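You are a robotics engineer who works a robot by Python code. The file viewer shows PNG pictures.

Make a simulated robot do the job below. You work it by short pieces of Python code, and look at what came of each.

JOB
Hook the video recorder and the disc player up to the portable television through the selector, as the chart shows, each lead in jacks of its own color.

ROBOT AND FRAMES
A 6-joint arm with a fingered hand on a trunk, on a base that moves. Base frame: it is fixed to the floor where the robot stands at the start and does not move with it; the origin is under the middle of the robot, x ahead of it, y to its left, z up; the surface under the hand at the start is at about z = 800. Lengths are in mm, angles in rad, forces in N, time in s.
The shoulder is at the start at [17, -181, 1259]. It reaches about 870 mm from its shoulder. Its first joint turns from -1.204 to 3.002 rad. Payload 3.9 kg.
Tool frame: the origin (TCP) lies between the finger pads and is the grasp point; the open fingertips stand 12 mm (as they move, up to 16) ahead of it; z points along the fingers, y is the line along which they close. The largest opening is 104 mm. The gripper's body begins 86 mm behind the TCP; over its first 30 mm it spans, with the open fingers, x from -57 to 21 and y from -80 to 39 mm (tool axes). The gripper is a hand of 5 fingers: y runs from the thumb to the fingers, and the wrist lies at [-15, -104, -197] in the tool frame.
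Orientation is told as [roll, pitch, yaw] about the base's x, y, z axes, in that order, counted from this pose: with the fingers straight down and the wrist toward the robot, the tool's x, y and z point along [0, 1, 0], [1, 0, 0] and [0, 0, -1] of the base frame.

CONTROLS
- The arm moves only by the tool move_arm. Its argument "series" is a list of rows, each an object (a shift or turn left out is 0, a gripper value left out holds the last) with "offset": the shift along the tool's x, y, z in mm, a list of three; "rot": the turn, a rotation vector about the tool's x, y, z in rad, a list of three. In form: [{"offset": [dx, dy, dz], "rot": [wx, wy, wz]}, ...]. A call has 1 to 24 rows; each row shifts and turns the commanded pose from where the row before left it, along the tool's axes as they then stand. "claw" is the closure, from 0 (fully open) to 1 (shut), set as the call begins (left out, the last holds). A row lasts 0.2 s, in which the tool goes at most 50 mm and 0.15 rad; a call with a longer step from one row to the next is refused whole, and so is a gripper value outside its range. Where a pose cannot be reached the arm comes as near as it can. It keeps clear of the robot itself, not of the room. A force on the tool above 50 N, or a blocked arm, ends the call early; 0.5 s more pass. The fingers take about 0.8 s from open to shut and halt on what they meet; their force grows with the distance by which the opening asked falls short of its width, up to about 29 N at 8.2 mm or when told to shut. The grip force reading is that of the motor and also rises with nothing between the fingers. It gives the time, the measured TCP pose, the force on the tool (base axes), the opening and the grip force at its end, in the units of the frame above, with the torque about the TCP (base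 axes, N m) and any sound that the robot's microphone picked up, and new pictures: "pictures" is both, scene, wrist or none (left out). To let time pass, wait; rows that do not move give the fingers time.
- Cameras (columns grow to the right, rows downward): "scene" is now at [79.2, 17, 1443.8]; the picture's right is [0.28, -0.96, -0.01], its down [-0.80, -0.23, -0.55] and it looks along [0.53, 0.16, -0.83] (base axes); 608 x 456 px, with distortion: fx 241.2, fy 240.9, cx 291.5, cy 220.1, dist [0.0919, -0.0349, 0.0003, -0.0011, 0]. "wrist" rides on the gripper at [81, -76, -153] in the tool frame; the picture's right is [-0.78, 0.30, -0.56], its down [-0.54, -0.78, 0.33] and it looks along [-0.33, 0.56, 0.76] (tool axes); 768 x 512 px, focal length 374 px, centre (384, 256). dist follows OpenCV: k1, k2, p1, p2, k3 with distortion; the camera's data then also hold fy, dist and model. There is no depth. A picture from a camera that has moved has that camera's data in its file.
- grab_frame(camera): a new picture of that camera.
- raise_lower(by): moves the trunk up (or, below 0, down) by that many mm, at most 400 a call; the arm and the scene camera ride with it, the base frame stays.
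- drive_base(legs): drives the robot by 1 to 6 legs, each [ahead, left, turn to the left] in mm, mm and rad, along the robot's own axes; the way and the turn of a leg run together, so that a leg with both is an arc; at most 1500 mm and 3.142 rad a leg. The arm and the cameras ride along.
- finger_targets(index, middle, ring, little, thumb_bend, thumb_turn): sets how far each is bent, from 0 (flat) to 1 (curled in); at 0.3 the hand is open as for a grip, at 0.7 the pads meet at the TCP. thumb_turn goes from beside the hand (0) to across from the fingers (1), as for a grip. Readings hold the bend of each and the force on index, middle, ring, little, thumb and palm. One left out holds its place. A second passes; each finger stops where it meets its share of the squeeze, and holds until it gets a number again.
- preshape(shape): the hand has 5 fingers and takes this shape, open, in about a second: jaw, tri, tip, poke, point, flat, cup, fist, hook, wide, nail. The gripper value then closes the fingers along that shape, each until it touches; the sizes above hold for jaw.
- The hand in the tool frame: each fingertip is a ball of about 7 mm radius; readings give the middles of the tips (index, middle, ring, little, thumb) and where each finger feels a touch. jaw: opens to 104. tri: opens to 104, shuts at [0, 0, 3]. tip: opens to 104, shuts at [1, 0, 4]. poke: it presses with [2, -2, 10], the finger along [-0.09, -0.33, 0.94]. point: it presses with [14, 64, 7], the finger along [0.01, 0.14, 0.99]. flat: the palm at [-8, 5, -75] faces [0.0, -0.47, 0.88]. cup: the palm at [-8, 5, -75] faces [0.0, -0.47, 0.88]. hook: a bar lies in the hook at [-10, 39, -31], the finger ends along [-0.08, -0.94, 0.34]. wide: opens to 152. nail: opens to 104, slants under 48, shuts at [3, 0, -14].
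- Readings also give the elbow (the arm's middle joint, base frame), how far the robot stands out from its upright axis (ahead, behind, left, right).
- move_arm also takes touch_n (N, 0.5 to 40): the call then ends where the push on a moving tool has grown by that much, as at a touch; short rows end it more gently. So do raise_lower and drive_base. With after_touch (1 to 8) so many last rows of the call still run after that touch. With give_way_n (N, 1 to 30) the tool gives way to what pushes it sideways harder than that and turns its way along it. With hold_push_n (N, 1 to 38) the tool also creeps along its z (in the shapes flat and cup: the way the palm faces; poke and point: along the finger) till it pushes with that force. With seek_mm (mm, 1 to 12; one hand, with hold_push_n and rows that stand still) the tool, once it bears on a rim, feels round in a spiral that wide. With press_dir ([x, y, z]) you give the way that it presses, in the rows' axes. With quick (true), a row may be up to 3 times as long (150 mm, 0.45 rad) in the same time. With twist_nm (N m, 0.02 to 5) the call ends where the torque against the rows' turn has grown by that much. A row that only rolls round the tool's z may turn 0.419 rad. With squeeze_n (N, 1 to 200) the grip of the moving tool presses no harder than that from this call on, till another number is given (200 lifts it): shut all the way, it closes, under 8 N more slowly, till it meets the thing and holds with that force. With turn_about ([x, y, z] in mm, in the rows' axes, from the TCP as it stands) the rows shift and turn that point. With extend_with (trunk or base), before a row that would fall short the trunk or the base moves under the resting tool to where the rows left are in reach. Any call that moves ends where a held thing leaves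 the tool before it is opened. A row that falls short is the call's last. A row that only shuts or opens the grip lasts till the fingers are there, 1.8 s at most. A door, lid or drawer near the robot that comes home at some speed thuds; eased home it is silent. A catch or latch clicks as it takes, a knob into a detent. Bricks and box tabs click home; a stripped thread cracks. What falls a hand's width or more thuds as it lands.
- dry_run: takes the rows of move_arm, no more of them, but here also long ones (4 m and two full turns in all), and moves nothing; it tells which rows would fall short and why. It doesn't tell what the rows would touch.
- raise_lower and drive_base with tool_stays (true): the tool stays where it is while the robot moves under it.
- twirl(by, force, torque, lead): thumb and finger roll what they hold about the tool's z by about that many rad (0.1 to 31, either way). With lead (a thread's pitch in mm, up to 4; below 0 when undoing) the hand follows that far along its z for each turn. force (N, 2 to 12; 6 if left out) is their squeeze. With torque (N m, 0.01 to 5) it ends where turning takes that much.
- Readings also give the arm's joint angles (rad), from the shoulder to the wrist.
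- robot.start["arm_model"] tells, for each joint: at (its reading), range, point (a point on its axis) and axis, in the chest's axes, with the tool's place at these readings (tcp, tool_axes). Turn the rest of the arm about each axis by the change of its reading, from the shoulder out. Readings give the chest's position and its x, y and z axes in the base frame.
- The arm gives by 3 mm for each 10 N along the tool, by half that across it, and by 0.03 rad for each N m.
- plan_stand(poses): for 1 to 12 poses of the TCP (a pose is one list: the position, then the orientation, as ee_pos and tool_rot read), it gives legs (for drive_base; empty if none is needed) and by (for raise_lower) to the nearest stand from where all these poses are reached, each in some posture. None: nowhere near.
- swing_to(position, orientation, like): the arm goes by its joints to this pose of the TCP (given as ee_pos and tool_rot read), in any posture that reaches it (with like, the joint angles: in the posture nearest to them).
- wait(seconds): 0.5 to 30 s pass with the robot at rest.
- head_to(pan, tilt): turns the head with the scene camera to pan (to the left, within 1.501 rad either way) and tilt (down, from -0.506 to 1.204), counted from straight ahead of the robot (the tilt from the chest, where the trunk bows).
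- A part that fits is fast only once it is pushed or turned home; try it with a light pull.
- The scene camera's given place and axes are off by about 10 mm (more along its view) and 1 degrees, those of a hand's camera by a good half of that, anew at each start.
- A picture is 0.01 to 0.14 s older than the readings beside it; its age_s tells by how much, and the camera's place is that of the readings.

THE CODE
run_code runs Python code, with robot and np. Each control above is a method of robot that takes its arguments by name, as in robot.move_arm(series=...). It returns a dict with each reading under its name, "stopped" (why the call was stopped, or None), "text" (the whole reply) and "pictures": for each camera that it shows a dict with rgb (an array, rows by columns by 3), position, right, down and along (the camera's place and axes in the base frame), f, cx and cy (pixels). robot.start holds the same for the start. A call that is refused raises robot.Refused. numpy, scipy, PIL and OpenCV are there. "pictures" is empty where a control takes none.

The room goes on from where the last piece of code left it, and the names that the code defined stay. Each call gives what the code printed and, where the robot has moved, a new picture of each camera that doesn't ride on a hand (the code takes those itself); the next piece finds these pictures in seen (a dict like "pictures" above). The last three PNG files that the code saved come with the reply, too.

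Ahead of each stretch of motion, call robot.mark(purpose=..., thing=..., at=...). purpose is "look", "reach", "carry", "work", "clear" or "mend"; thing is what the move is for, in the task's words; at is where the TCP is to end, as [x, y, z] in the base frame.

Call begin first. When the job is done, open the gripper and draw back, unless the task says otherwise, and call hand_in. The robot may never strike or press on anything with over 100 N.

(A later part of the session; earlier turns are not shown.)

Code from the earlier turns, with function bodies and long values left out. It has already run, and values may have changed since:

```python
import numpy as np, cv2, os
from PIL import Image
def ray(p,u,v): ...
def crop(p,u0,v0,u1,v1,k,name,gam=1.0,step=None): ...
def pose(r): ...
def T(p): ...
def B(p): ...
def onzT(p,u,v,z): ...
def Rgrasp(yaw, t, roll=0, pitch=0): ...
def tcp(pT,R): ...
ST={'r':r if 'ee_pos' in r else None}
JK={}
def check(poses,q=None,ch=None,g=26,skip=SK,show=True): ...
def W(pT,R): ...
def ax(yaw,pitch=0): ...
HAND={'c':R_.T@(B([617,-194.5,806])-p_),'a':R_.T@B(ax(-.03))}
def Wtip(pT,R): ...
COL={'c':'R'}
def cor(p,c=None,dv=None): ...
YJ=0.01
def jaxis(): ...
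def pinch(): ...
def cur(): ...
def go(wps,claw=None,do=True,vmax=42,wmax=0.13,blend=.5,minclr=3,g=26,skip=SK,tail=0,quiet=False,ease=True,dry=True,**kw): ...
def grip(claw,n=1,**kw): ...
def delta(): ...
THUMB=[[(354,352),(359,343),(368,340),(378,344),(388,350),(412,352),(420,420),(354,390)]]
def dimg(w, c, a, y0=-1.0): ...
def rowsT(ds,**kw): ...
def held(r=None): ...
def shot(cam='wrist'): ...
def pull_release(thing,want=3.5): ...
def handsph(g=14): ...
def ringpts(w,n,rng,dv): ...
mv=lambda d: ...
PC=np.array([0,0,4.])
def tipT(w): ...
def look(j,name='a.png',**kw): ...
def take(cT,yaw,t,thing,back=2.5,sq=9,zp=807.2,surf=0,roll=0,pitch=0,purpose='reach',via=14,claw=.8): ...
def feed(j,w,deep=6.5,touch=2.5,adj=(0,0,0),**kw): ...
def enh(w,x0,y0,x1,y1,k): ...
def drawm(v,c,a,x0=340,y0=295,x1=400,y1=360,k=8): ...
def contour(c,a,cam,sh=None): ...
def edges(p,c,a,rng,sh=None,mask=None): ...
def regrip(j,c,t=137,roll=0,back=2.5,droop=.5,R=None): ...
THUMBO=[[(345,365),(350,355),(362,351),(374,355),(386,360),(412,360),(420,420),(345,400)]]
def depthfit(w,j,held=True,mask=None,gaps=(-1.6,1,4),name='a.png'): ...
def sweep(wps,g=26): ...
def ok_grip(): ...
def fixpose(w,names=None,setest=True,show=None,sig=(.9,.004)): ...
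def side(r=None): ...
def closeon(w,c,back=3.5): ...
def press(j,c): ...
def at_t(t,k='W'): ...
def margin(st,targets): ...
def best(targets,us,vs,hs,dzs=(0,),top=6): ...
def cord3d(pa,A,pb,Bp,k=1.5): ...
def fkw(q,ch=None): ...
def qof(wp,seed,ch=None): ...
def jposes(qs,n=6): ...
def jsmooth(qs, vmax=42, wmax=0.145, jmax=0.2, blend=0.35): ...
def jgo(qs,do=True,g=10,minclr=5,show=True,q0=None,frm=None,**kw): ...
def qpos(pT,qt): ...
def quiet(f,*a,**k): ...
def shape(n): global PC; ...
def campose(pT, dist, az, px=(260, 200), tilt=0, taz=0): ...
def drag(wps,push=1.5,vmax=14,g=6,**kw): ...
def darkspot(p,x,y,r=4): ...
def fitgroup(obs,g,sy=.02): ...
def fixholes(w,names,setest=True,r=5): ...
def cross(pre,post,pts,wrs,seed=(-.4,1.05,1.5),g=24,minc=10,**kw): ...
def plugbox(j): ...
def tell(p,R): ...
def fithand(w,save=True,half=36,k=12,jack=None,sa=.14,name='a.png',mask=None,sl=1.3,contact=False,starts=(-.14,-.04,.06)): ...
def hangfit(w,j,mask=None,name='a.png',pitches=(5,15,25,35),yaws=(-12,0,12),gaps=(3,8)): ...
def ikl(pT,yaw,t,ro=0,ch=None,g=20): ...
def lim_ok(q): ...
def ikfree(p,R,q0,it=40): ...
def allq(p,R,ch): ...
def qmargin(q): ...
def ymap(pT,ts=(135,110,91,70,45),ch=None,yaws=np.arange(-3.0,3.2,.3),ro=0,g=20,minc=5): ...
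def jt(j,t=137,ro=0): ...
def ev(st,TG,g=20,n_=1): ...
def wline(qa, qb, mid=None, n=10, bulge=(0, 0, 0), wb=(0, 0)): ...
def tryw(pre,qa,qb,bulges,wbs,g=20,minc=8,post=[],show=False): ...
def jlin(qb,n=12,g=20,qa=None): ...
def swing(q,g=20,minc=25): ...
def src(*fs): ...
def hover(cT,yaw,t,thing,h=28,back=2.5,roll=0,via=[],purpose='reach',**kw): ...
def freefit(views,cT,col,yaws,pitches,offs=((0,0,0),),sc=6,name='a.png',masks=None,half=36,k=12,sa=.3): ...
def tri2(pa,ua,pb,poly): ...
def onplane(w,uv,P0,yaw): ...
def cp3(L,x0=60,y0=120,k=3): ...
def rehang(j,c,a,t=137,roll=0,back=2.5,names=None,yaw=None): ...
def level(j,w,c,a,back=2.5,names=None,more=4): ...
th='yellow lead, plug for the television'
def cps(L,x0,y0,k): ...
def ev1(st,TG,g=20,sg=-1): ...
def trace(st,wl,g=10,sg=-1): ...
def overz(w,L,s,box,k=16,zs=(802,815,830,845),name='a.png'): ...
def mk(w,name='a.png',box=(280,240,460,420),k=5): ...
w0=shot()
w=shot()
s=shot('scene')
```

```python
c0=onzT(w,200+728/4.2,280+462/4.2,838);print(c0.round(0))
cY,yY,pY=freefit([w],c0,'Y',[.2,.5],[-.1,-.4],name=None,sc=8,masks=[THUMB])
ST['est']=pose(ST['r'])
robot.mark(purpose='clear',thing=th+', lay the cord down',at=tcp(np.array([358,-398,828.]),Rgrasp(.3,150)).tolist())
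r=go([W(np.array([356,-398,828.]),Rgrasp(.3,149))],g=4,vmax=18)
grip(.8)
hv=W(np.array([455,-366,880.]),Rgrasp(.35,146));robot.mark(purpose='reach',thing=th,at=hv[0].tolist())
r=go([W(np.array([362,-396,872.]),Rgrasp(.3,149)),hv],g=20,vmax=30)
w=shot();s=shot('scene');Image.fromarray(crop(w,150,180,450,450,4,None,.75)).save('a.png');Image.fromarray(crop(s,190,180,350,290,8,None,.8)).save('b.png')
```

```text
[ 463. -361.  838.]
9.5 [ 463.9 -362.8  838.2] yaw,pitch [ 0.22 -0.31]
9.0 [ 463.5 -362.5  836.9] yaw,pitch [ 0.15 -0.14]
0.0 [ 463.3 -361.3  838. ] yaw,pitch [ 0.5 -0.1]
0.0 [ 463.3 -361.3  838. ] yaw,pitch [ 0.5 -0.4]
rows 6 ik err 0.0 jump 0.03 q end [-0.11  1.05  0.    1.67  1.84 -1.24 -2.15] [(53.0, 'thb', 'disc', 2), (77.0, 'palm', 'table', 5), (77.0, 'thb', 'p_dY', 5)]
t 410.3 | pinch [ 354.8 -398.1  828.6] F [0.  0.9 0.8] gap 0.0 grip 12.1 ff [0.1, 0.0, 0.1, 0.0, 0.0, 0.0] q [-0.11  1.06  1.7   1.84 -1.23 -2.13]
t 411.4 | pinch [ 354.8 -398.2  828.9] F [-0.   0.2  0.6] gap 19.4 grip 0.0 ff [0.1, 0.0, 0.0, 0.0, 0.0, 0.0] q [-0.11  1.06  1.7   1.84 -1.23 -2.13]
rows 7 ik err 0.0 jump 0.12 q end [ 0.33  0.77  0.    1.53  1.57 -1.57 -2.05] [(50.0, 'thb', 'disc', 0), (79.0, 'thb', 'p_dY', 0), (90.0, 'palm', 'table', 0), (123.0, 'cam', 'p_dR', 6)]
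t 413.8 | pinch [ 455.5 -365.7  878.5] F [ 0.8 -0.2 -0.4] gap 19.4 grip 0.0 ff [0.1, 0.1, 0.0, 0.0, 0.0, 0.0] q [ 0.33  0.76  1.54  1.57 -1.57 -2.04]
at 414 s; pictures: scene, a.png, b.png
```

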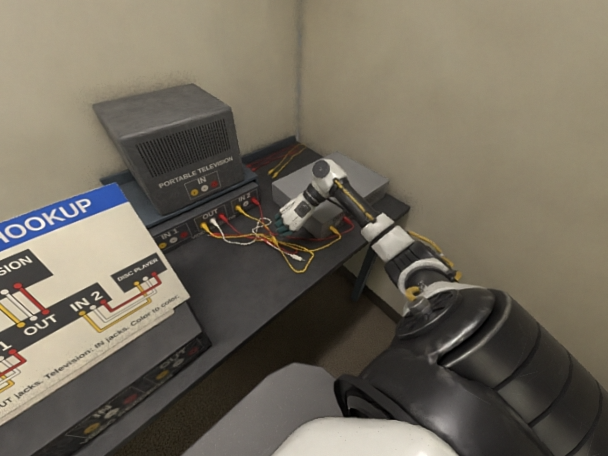

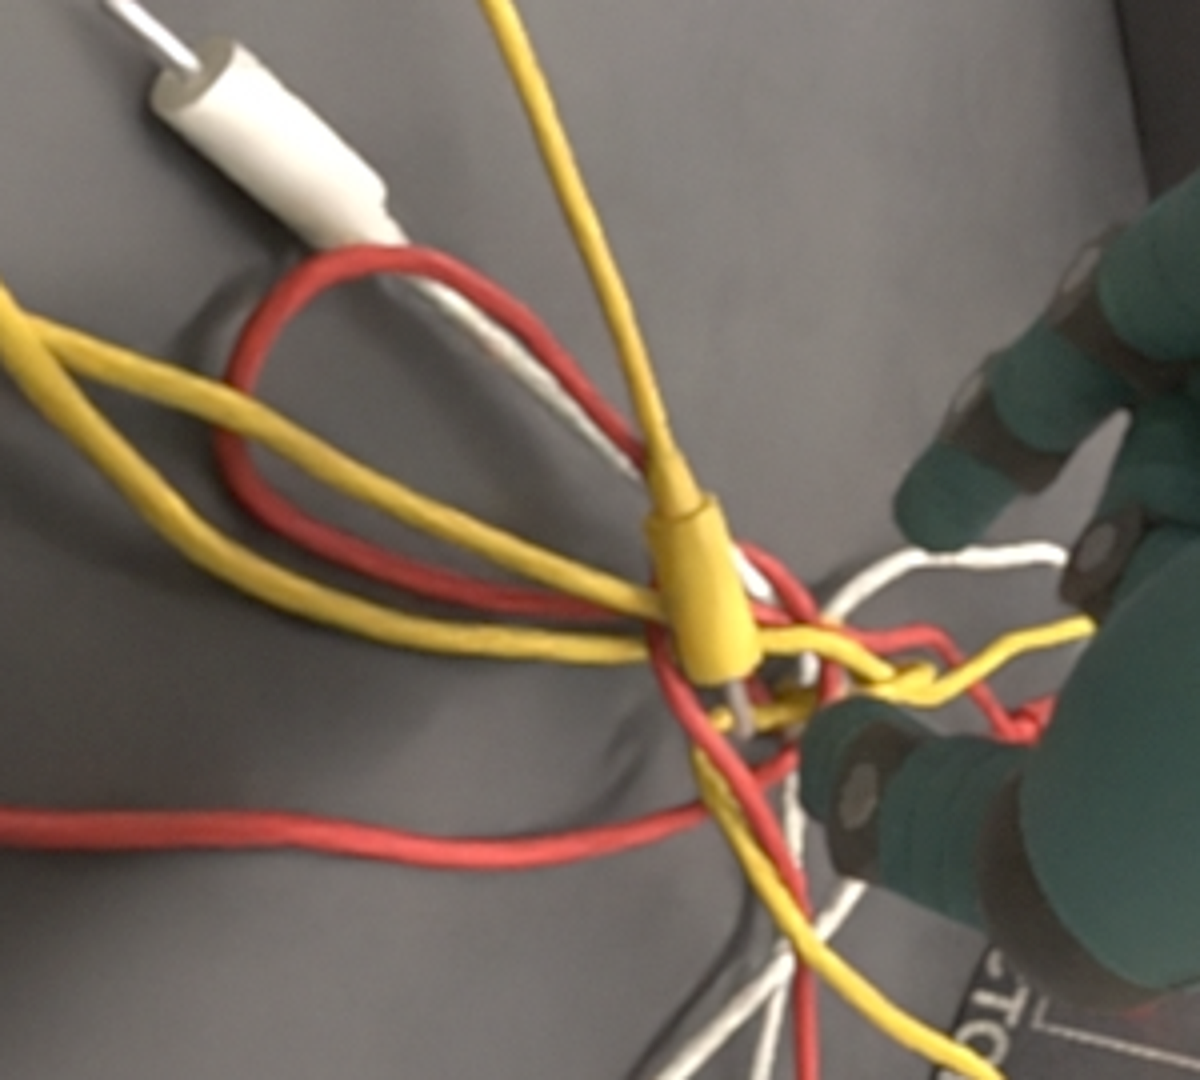

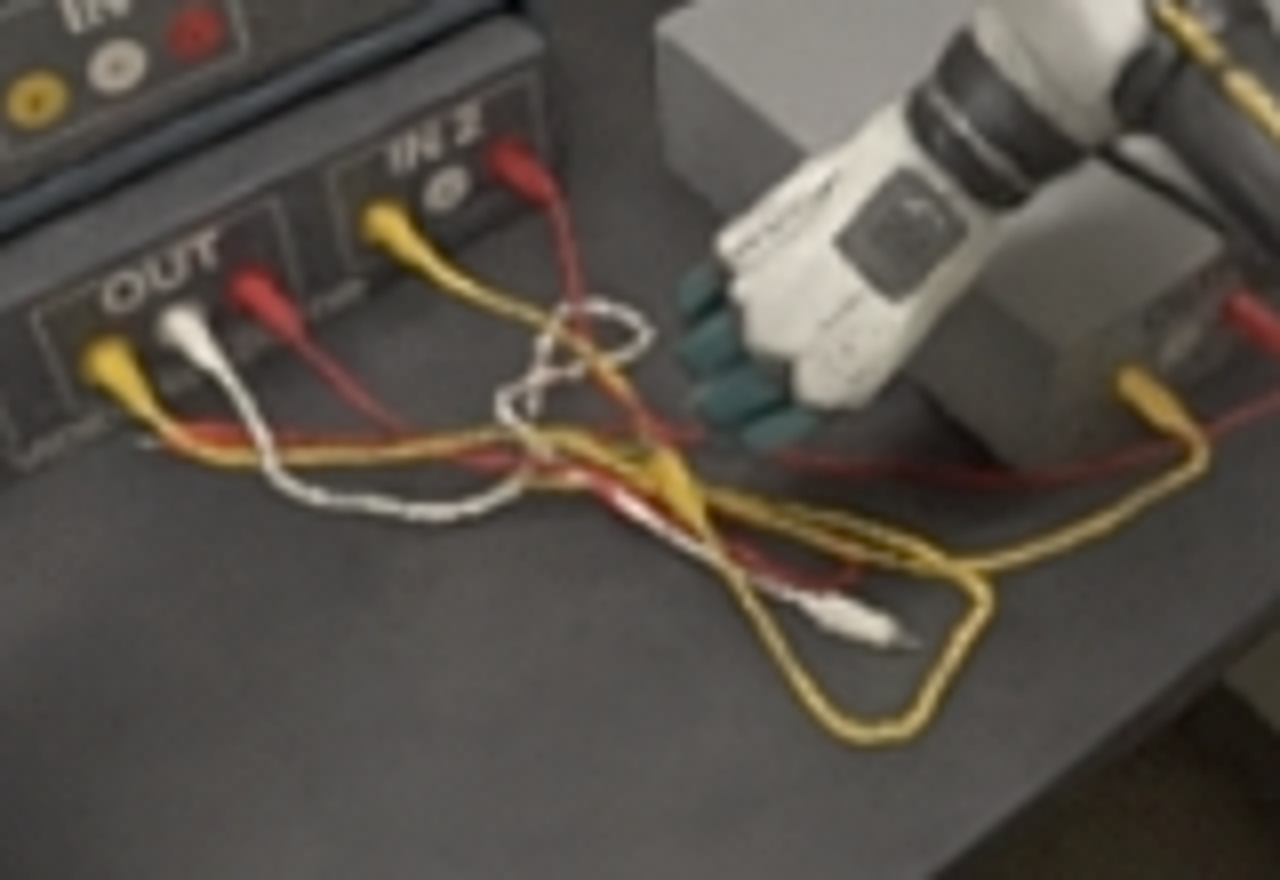

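```python
def tri(pa,ua,pb,ub):
    (o1,d1),(o2,d2)=ray(cor(pa),*ua),ray(cor(pb),*ub);t_=np.linalg.lstsq(np.c_[d1,-d2],o2-o1,rcond=None)[0];X1,X2=o1+d1*t_[0],o2+d2*t_[1];print('tri gap',np.linalg.norm(X1-X2).round(1));return T(X1)
c0=tri(w,cps([(702,590)],150,180,4)[0],s,cps([(676,482)],190,180,8)[0]);print(c0.round(1))
w1=w;cY,yY,pY=freefit([w],c0,'Y',[-.1,.15],[0,.2,-.2],name='a.png',sc=2.5,masks=[THUMBO])
```

```text
tri gap 0.9
[ 474.4 -345.4  827.2]
47.5 [ 474.5 -345.2  827.8] yaw,pitch [-0.2   0.14]
47.4 [ 474.3 -345.4  827.9] yaw,pitch [-0.19  0.13]
47.4 [ 474.3 -345.5  828.1] yaw,pitch [-0.17  0.12]
47.4 [ 474.3 -345.4  828. ] yaw,pitch [-0.18  0.12]
47.2 [ 474.4 -345.4  827.9] yaw,pitch [-0.18  0.13]
at 414 s; pictures: a.png
```

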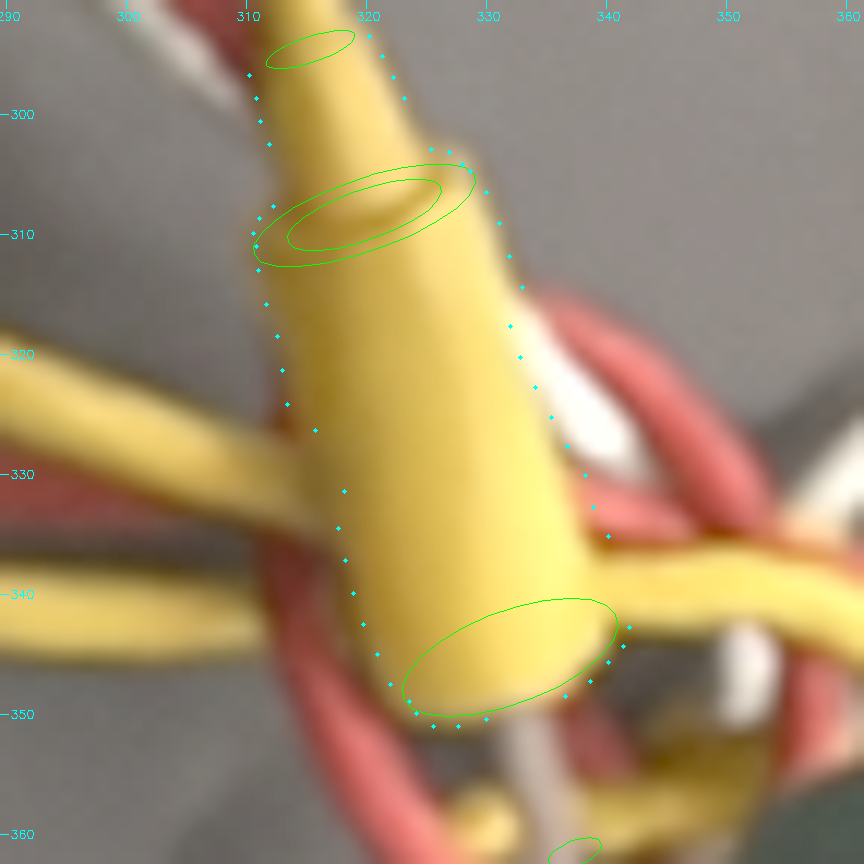

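```python
Rg=Rgrasp(yY,130,0);aY=ax(yY,pY);gp=cY-3.5*aY
robot.mark(purpose='reach',thing=th,at=tcp(gp,Rg).tolist())
r=go([W(gp+[0,0,26],Rg)],claw=.8,g=20,vmax=20,tail=1)
w=shot();cY,yY,pY=freefit([w,w1],cY,'Y',[yY],[pY],name=None,sc=2,masks=[THUMBO,THUMBO],sa=.15)
Rg=Rgrasp(yY,135-np.degrees(pY),0);aY=ax(yY,pY);gp=cY-3.5*aY
r=go([W(gp+[0,0,10],Rg),W(gp-[0,0,.5],Rg)],claw=.8,g=20,vmax=10,tail=1,quiet=True)
w=shot();c2,y2,p2=freefit([w],cY,'Y',[yY],[pY],name='a.png',sc=1.5,masks=[THUMBO],sa=.12)
p,R=pose(w['r']);print('pinch',T(p+R@PC).round(1),'rel',(R.T@(B(c2)-p)-PC).round(1),dimg(w,B(c2),B(ax(y2,p2)),y0=0));mk(w,'b.png')
```

```text
rows 7 ik err 0.0 jump 0.17 q end [-0.08  0.7   0.    1.89  1.18 -0.77 -1.66] [(68.0, 'cam', 'table', 6), (71.0, 'thb', 'disc', 0), (91.0, 'cam', 'p_dY', 1)]
t 416.2 | pinch [ 470.6 -346.1  853. ] F [-0.5  0.8 -0.4] gap 19.4 grip 0.1 ff [0.0, 0.1, 0.1, 0.0, 0.0, 0.1] q [-0.08  0.7   1.9   1.17 -0.78 -1.65]
72.2 [ 473.6 -346.6  828. ] yaw,pitch [-0.17  0.04]
t 417.9 | pinch [ 470.8 -345.8  827. ] F [ 0.3 -0.4  0.5] gap 19.4 grip 0.1 ff [0.0, 0.0, 0.0, 0.0, 0.0, 0.1] q [-0.05  0.65  1.82  1.22 -0.83 -1.74]
28.0 [ 473.4 -345.9  828.2] yaw,pitch [-0.25  0.18]
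pinch [ 470.8 -345.8  827. ] rel [-2.6  0.3  1.1] (-1.2, 1.6)
at 418 s; pictures: scene, a.png, b.png
```

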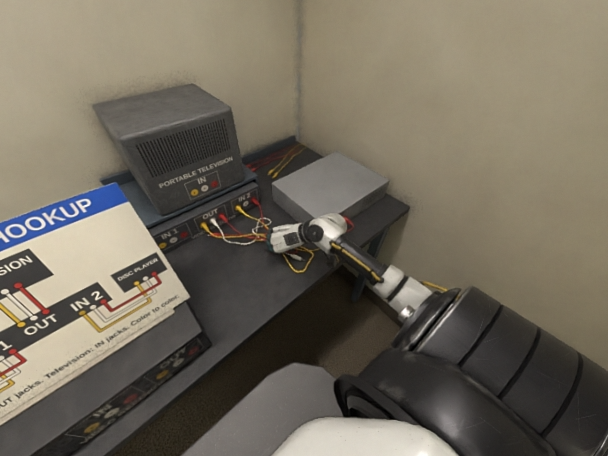

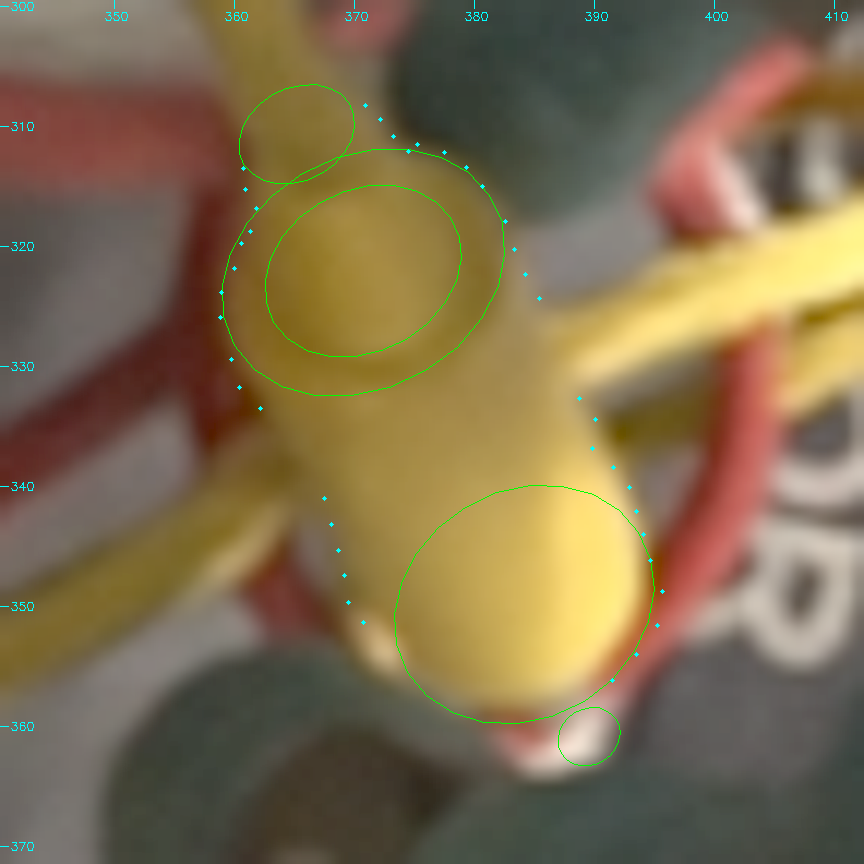

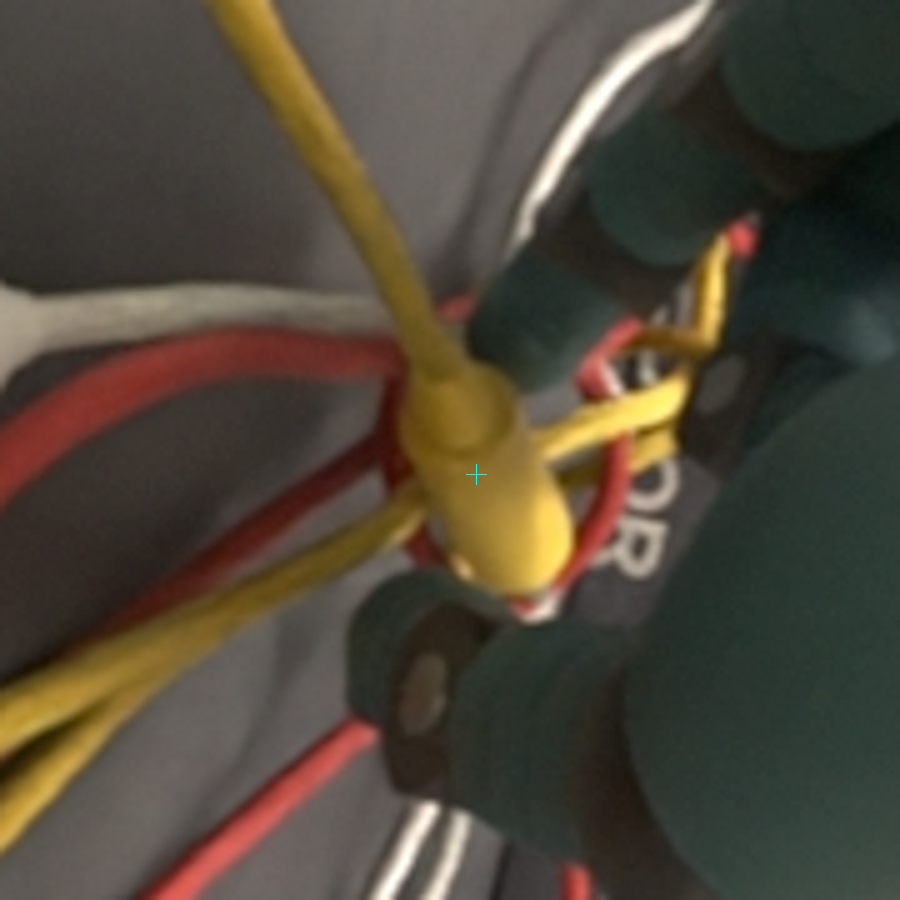

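```python
def grab(w,cT,yaw,pitch,sq=9,d=(0,0,0)):
    ST['est']=pose(ST['r']);r=rowsT([d,[0,0,0],[0,0,0]],claw=1.0,squeeze_n=sq)
    p,R=cur();HAND.update(c=R.T@(B(cT)-p),a=R.T@B(ax(yaw,pitch)));HAND['c'][1]=-.6;HAND['a'][1]=0;HAND['a']/=np.linalg.norm(HAND['a']);print('hand',HAND['c'].round(1),HAND['a'].round(2),delta());return r
r=grab(w,c2,y2,(p2+pY)/2,d=(-.8,0,.3));assert held()
p0=pinch();robot.mark(purpose='carry',thing=th,at=Wtip(JK['tvY']-16*jaxis(),Rgrasp(YJ,135))[0].tolist())
r=go([W(p0+[0,4,40],Rgrasp(-.1,134)),W(np.array([520,-300,925.]),Rgrasp(0,135))],g=11,vmax=24,tail=1)
w=shot();s=shot('scene');COL.update(c='Y',ring=False);fithand(w,sl=2);Image.fromarray(w['rgb']).save('b.png')
```

```text
t 419.7 | pinch [ 469.  -345.   828.3] F [ 1.4 -0.3  0.6] gap 3.5 grip 9.3 ff [9.4, 0.1, 0.1, 0.0, 9.3, 0.0] q [-0.05  0.66  1.83  1.22 -0.83 -1.74]
   >> touch: [[1.7, 6.2, 5.1], -, -, -, [0.4, -6.1, 3.9]]
hand [-2.9 -0.6  5.9] [-0.75  0.    0.66] (-0.5, 3.4)
rows 7 ik err 0.0 jump 0.09 q end [ 0.26  0.6   0.    1.83  1.23 -1.22 -1.67] [(61.0, 'cam', 'table', 0), (73.0, 'flange', 'disc', 0), (121.0, 'cam', 'p_dY', 0), (146.0, 'idx', 'p_oR', 6)]
t 421.5 | pinch [ 520.7 -298.8  926.9] F [ 0.2 -0.   0.1] gap 3.5 grip 8.9 ff [9.3, 0.0, 0.0, 0.1, 9.3, 0.0] q [ 0.26  0.59  1.85  1.21 -1.23 -1.65]
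   >> touch: [[1.4, 5.6, 4.7], -, -, -, [-0.3, -6.1, 4.2]]
   starts [(np.float64(0.4), [28.6, 0.4, 3.3]), (np.float64(0.3), [28.7, 0.1, 2.3]), (np.float64(2.9), [28.5, 5.3, 2.8])]
in hand c [-2.6  0.7  6.6] a [-0.77   0.185  0.611] out,ahead (0.4, 3.7) | yaw,pitch [10.6  6.3] n [0, 3, 0, 0, 0]
at 422 s; pictures: scene, a.png, b.png
```

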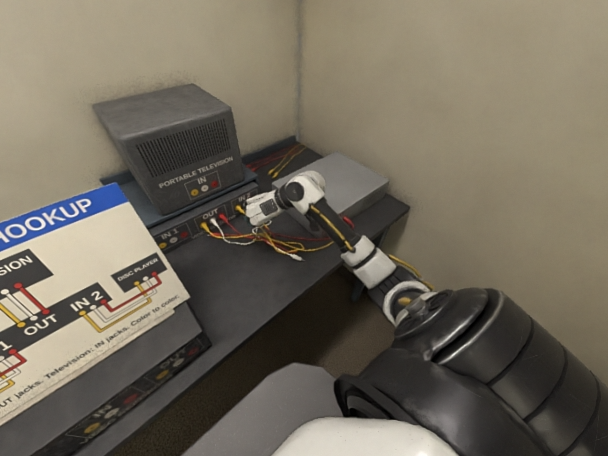

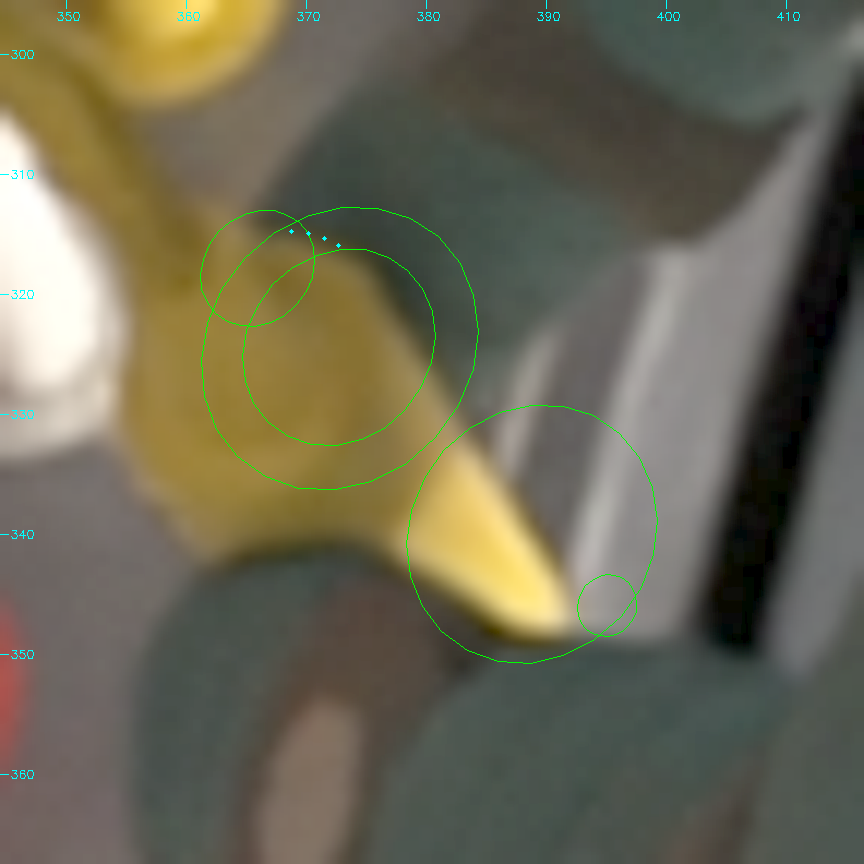

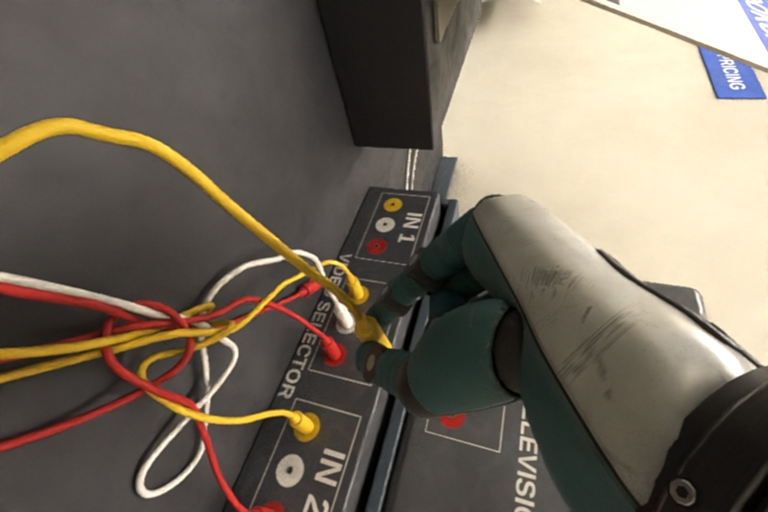

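```python
def refit(w,jack=None,ds=(-1,1,3,5),name='a.png',**kw):
    keep=dict(HAND);best_=None;a=HAND['a'];n=np.array([a[2],0,-a[0]])*(1 if a[0]<0 else -1)
    for d in ds:
        HAND.update(keep);HAND['c']=keep['c']+n*(d-delta()[0]);_,tx=quiet(fithand,w,jack=jack,name=None,starts=(keep['a'][1],),**kw)
        sc=float(tx.split('np.float64(')[1].split(')')[0])
        if best_ is None or sc>best_[0]: best_=(sc,dict(HAND))
    HAND.update(best_[1]);return fithand(w,jack=jack,name=name,**kw)
HAND['a']=np.array([-.75,0,.66]);refit(w,sl=2,name='c.png')
Rj=Rgrasp(YJ,134,0);tgt=Wtip(JK['tvY']-16*jaxis(),Rj)
r=go([(tgt[0]+B([-45,-10,0]),Rj),tgt],g=11,vmax=24,tail=1)
w=look('tvY',sl=2);Image.fromarray(w['rgb']).save('b.png')
```

```text
starts [(np.float64(30.1), [36.2, 0.1, -1.8]), (np.float64(31.4), [36.2, -0.0, -1.7]), (np.float64(29.6), [36.1, 0.1, -1.7])]
in hand c [-4.2 -0.1 15.5] a [-0.8    0.007  0.601] out,ahead (6.7, 10.2) | yaw,pitch [0.3 7.9] n [18, 4, 2, 8, 0] 
rows 9 ik err 0.0 jump 0.1 q end [ 0.71  0.17  0.    1.39  0.86 -1.36 -1.8 ] [(49.0, 'curl', 'tv', 8), (71.0, 'idx', 'sel', 8), (72.0, 'idx', 'shelf', 8), (119.0, 'idx', 'p_oW', 4)]
t 424.0 | pinch [ 651.3 -212.5  955.5] F [ 0.1  0.1 -0.8] gap 3.5 grip 9.2 ff [9.2, 0.0, 0.1, 0.0, 9.5, 0.0] q [ 0.71  0.17  1.4   0.85 -1.37 -1.79]
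   >> touch: [[2.6, 6.2, 4.4], -, -, -, [0.4, -6.1, 3.3]]
   miss [ 0.1 -0.4 -2.5]
fixpose {'i1Y': 28, 'i1W': 28, 'i1R': 28, 'oY': 17, 'oW': 22, 'oR': 18, 'i2Y': 8, 'tvW': 18, 'tvR': 18} med 0.53 tcp shift [-1.6  0.2  1. ] vs est [-1.6  0.1  0.5]
   starts [(np.float64(30.5), [-19.5, -0.1, 0.4]), (np.float64(30.3), [-19.5, 0.2, 0.1]), (np.float64(30.2), [-19.5, 0.2, 0.1])]
in hand c [-3.9  0.4 13. ] a [-0.811  0.002  0.585] out,ahead (5.0, 8.4) | yaw,pitch [ 0.6 10.1] n [18, 4, 2, 8, 3] ('tip-jack', array([-19.5,  -0.1,   0.4]))
at 424 s; pictures: scene, c.png, a.png, b.png
```

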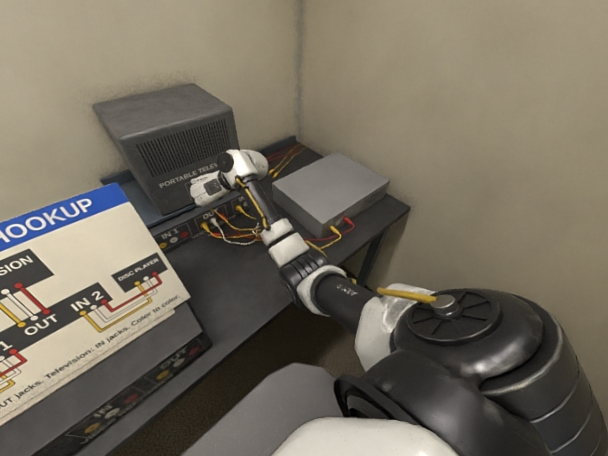

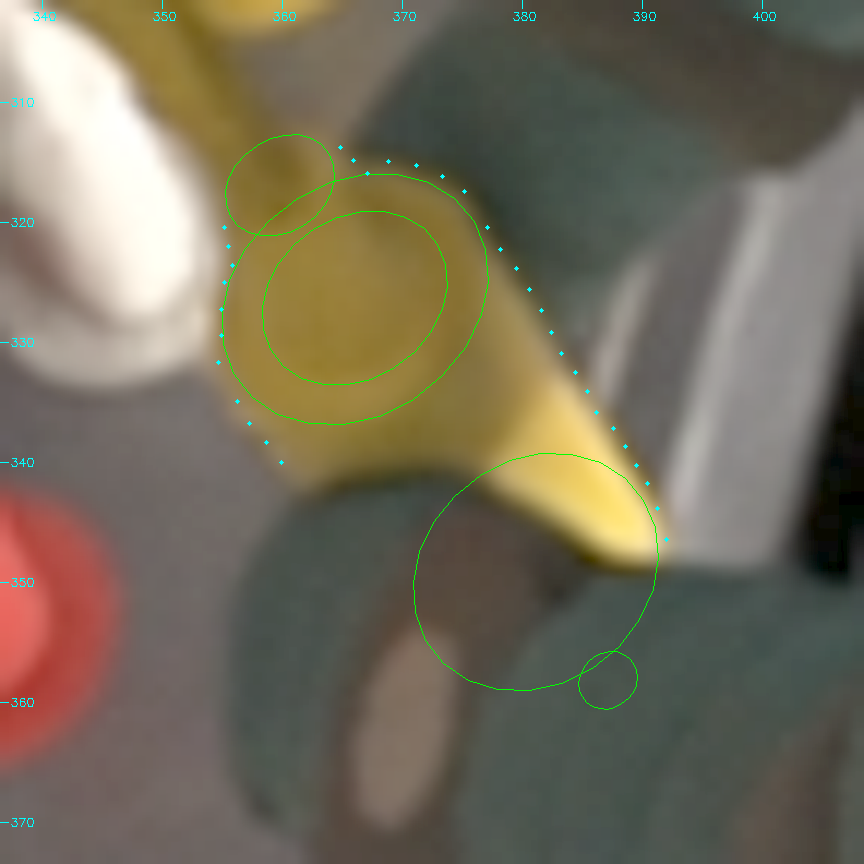

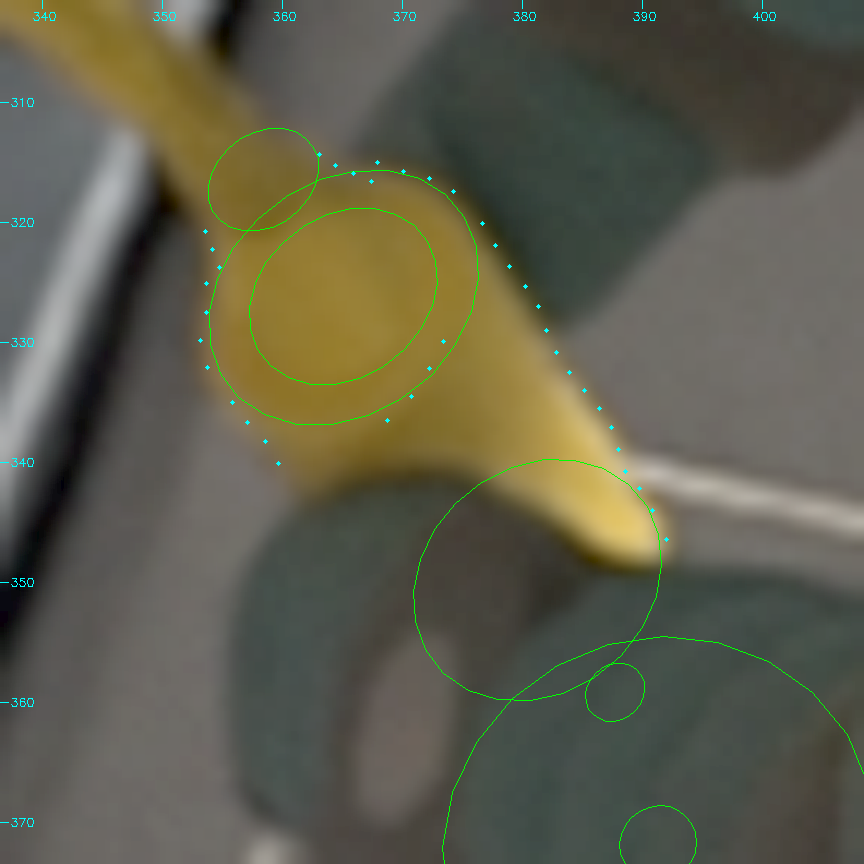

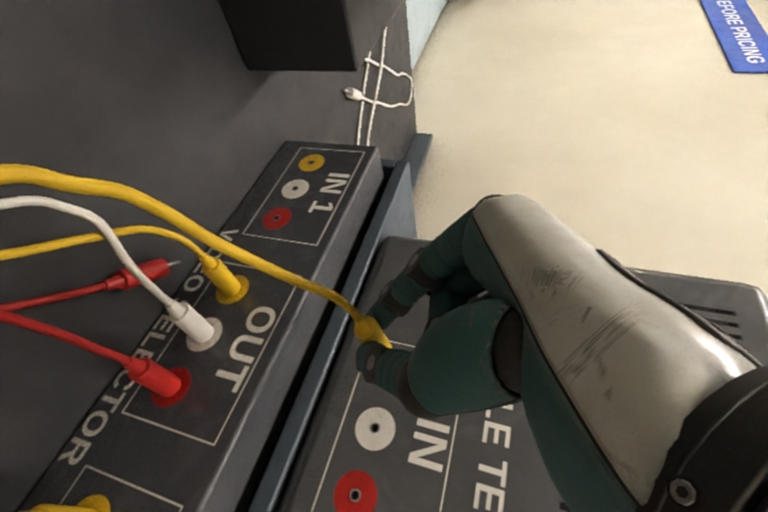

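```python
Rj=Rgrasp(YJ,139,0);tgt=Wtip(JK['tvY']-8*jaxis(),Rj)
print(check([Wtip(JK['tvY']+13*jaxis(),Rj)],g=11))
r=go([tgt],g=11,vmax=6,wmax=.05,tail=1)
HAND['c']=HAND['c']-2*HAND['a']
w=look('tvY',sl=2)
```

```text
rows 1 ik err 0.0 jump 0.29 q end [ 0.89  0.15  0.    1.1   0.83 -1.38 -1.83] [(13.0, 'curl', 'tv', 0), (53.0, 'idx', 'shelf', 0), (65.0, 'idx', 'sel', 0)]
(np.float64(0.0006239529876927296), 13.0, array([ 0.89 ,  0.147,  0.   ,  1.104,  0.827, -1.376, -1.833]))
rows 2 ik err 0.0 jump 0.07 q end [ 0.81  0.16  0.    1.26  0.83 -1.42 -1.78] [(34.0, 'curl', 'tv', 1), (66.0, 'idx', 'shelf', 1), (69.0, 'idx', 'sel', 0)]
t 425.9 | pinch [ 663.  -213.1  959.2] F [-0.1 -0.6  0. ] gap 3.5 grip 9.2 ff [9.2, 0.0, 0.0, 0.0, 9.3, 0.0] q [ 0.81  0.15  1.26  0.82 -1.42 -1.78]
   >> touch: [[2.1, 6.1, 4.6], -, -, -, [0.4, -5.5, 3.8]]
fixpose {'i1Y': 28, 'i1W': 28, 'i1R': 28, 'oY': 19, 'oW': 22, 'oR': 18, 'i2Y': 9, 'tvW': 18, 'tvR': 19} med 0.74 tcp shift [-0.5  0.5  0.5] vs est [0.7 0.1 0.6]
   starts [(np.float64(33.1), [-9.0, -1.8, 3.4]), (np.float64(32.8), [-8.9, -1.6, 3.2]), (np.float64(33.9), [-9.1, -0.8, 2.2])]
in hand c [-2.7  0.1 10.9] a [-0.824 -0.014  0.567] out,ahead (4.1, 6.1) | yaw,pitch [0.2 6.7] n [18, 5, 2, 8, 6] ('tip-jack', array([-9.1, -0.8,  2.2]))
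at 426 s; pictures: scene, a.png
```

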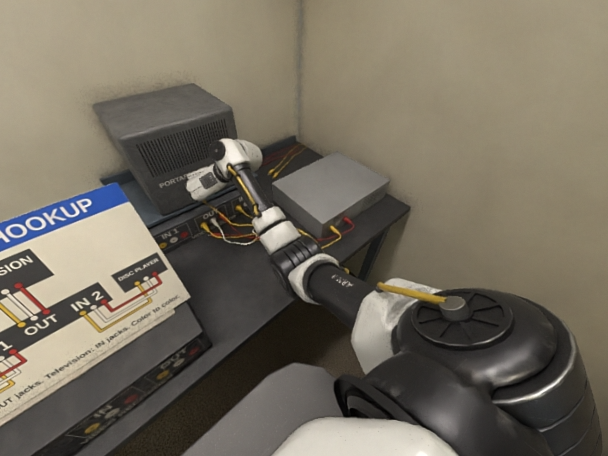

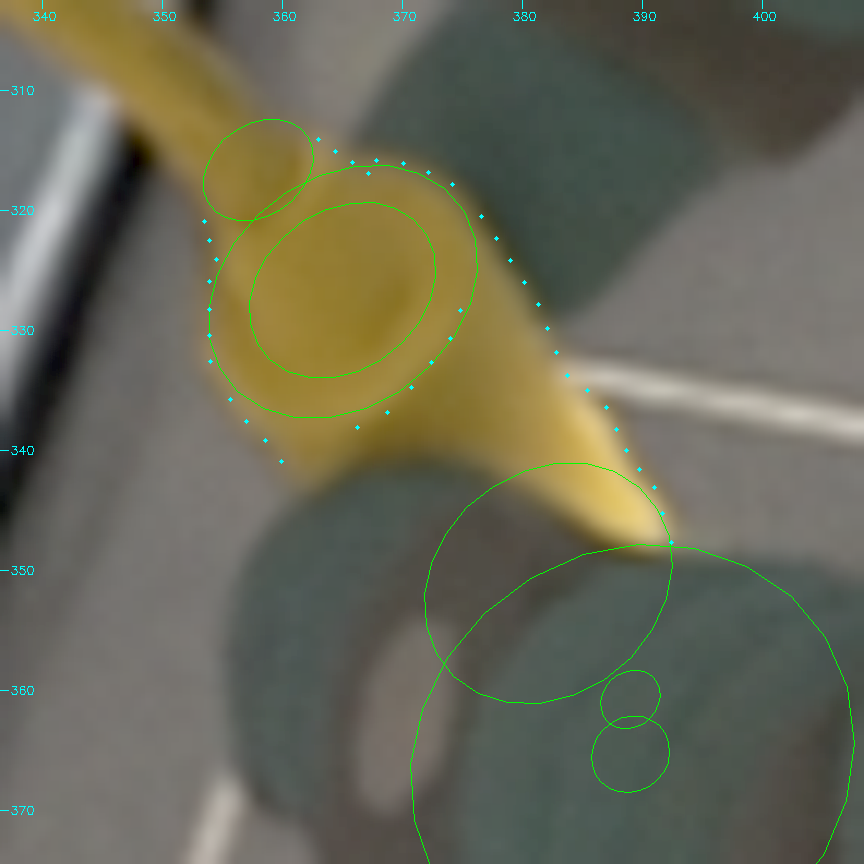

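```python
fixpose(w,names=['tvW','tvR']);d=tipT(w)-JK['tvY'];print(d.round(1))
r=feed('tvY',w,adj=(0,.5,-.5),deep=8,touch=3.5)
w=shot();fixpose(w,names=['tvW','tvR']);c,a=depthfit(w,'tvY',held=ok_grip(),gaps=(3,6,9,12))
```

```text
fixpose {'tvW': 17, 'tvR': 18} med 0.3 tcp shift [0.  0.5 0.4] vs est [0.7 0.  0. ]
[-8.5 -0.7  2.1]
t 427.7 | pinch [ 676.1 -211.4  957.7] F [-2.3  0.3 -0.9] gap 3.5 grip 9.0 ff [9.3, 0.0, 0.1, 0.0, 9.9, 0.0] q [ 0.86  0.14  1.16  0.82 -1.39 -1.82]
   >> touch: [[1.7, 6.1, 5.3], -, -, -, [-0.4, -5.3, 3.8]]
fixpose {'tvW': 17, 'tvR': 18} med 0.51 tcp shift [-0.  -0.3 -0.7] vs est [-3.4 -0.4 -0.4]
tvY gap 8.6 yaw,pitch [0.5 5.2] centre [ 680.8 -211.6  955.1] pinch [ 676.  -211.7  957. ] out,ahead (2.3, 4.6) y 0.0 n 40 rear px [364.4 325.4]
at 428 s; pictures: scene, a.png
```

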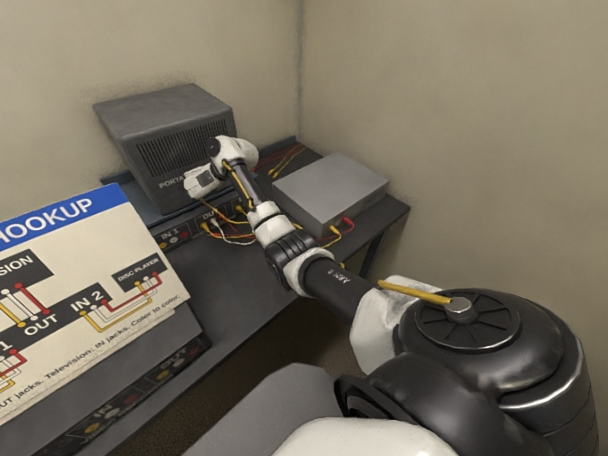

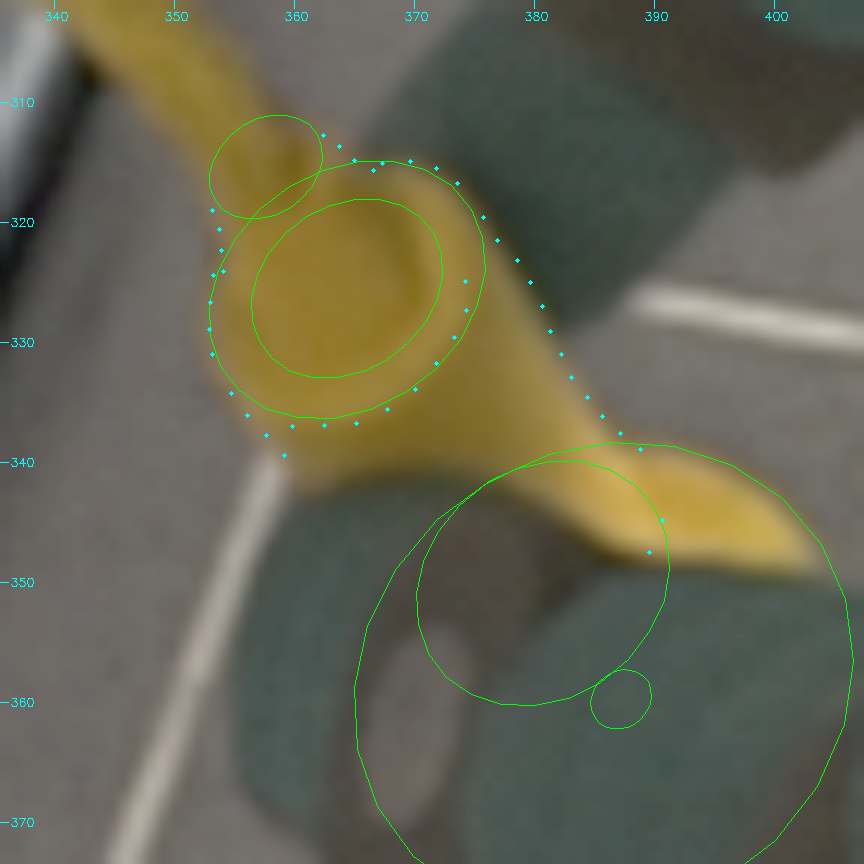

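```python
robot.mark(purpose='work',thing=th+', press home',at=(cur()[0]+B(10*jaxis())).tolist())
ok=press('tvY',c)
w=shot();fixpose(w,names=['tvW','tvR']);c,a=depthfit(w,'tvY',held=held());Image.fromarray(w['rgb']).save('b.png')
```

```text
t 429.1 | pinch [ 687.3 -210.1  959.8] F [-7.7  0.3  0.4] gap 3.4 grip 12.1 ff [14.2, 0.0, 0.0, 0.1, 13.6, 0.0] q [ 0.92  0.13  1.06  0.81 -1.37 -1.85]
   >> touch: [[1.4, 4.9, 5.2], -, -, -, [1.1, -7.9, 4.4]]
   >> heard: snap
SNAP 7.7
fixpose {'tvW': 18, 'tvR': 19} med 0.5 tcp shift [-0.6  1.2 -0.1] vs est [-3.5  2.7  0.6]
tvY gap -5.4 yaw,pitch [-5.1  8.5] centre [ 694.9 -210.6  955.7] pinch [ 686.7 -208.9  959.7] out,ahead (5.2, 7.6) y -1.9 n 32 rear px [363.9 325. ]
at 429 s; pictures: scene, a.png, b.png
```

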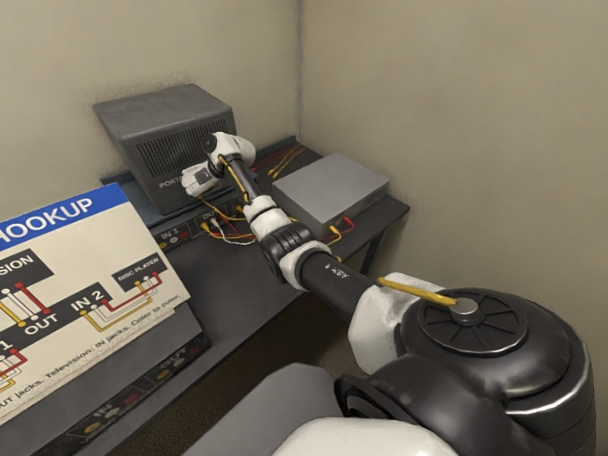

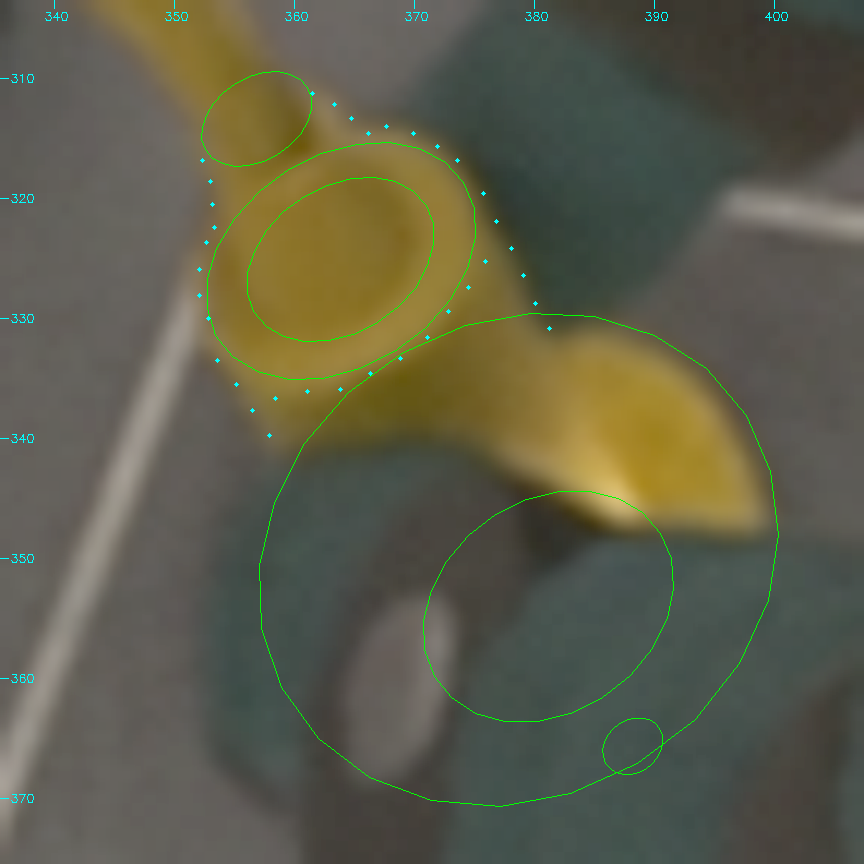

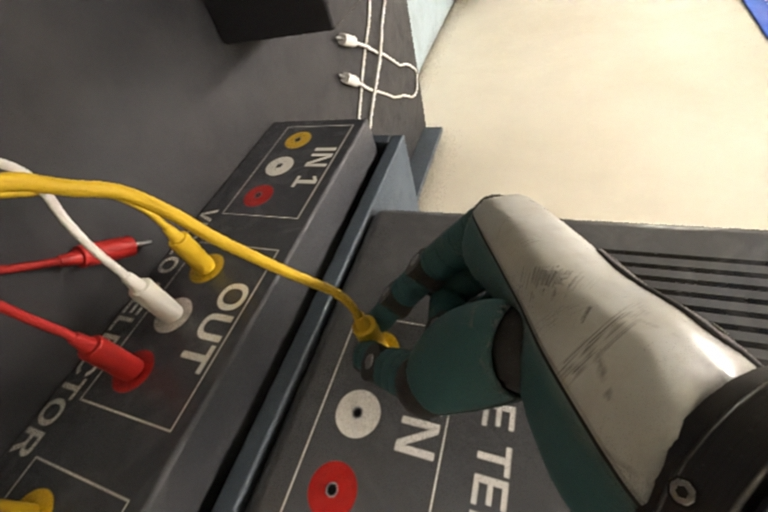

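```python
pull_release(th);plugbox('tvY')
p0=pinch();hv=W(np.array([440,-350,915.]),Rgrasp(.25,148))
robot.mark(purpose='clear',thing='yellow lead at the television',at=hv[0].tolist())
r=go([W(p0+[-24,-4,34],Rgrasp(YJ,138)),W(np.array([560,-320,990.]),Rgrasp(.1,142)),hv],g=20,minclr=-3)
w=shot();s=shot('scene');Image.fromarray(crop(w,60,100,480,512,2.7,None,.75)).save('a.png');Image.fromarray(crop(s,180,170,340,290,8,None,.8)).save('b.png')
```

```text
t 430.2 | pinch [ 686.  -209.3  959.7] F [ 4.1 -0.5 -0.7] gap 2.6 grip 10.5 ff [6.6, 0.1, 0.0, 0.0, 6.1, 0.0] q [ 0.89  0.14  1.12  0.81 -1.38 -1.83]
   >> touch: [[1.1, 6.2, 4.0], -, -, -, [0.6, -6.1, 5.2]]
PULL 4.1
t 431.6 | pinch [ 684.  -211.1  960.2] F [ 0.4 -0.2  0.2] gap 20.8 grip 0.1 ff [0.1, 0.1, 0.0, 0.1, 0.1, 0.0] q [ 0.89  0.14  1.12  0.81 -1.38 -1.83]
rows 10 ik err 0.0 jump 0.15 q end [ 0.23  0.88  0.    1.75  1.63 -1.45 -1.81] [(20.0, 'idx', 'p_tvY', 0), (21.0, 'curl', 'tv', 0), (71.0, 'idx', 'shelf', 0), (103.0, 'thb', 'disc', 9)]
t 434.8 | pinch [ 438.  -350.4  914.1] F [ 0.  -0.2 -0.9] gap 21.0 grip 0.1 ff [0.0, 0.0, 0.0, 0.0, 0.0, 0.0] q [ 0.22  0.87  1.77  1.62 -1.44 -1.79]
at 435 s; pictures: scene, a.png, b.png
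```

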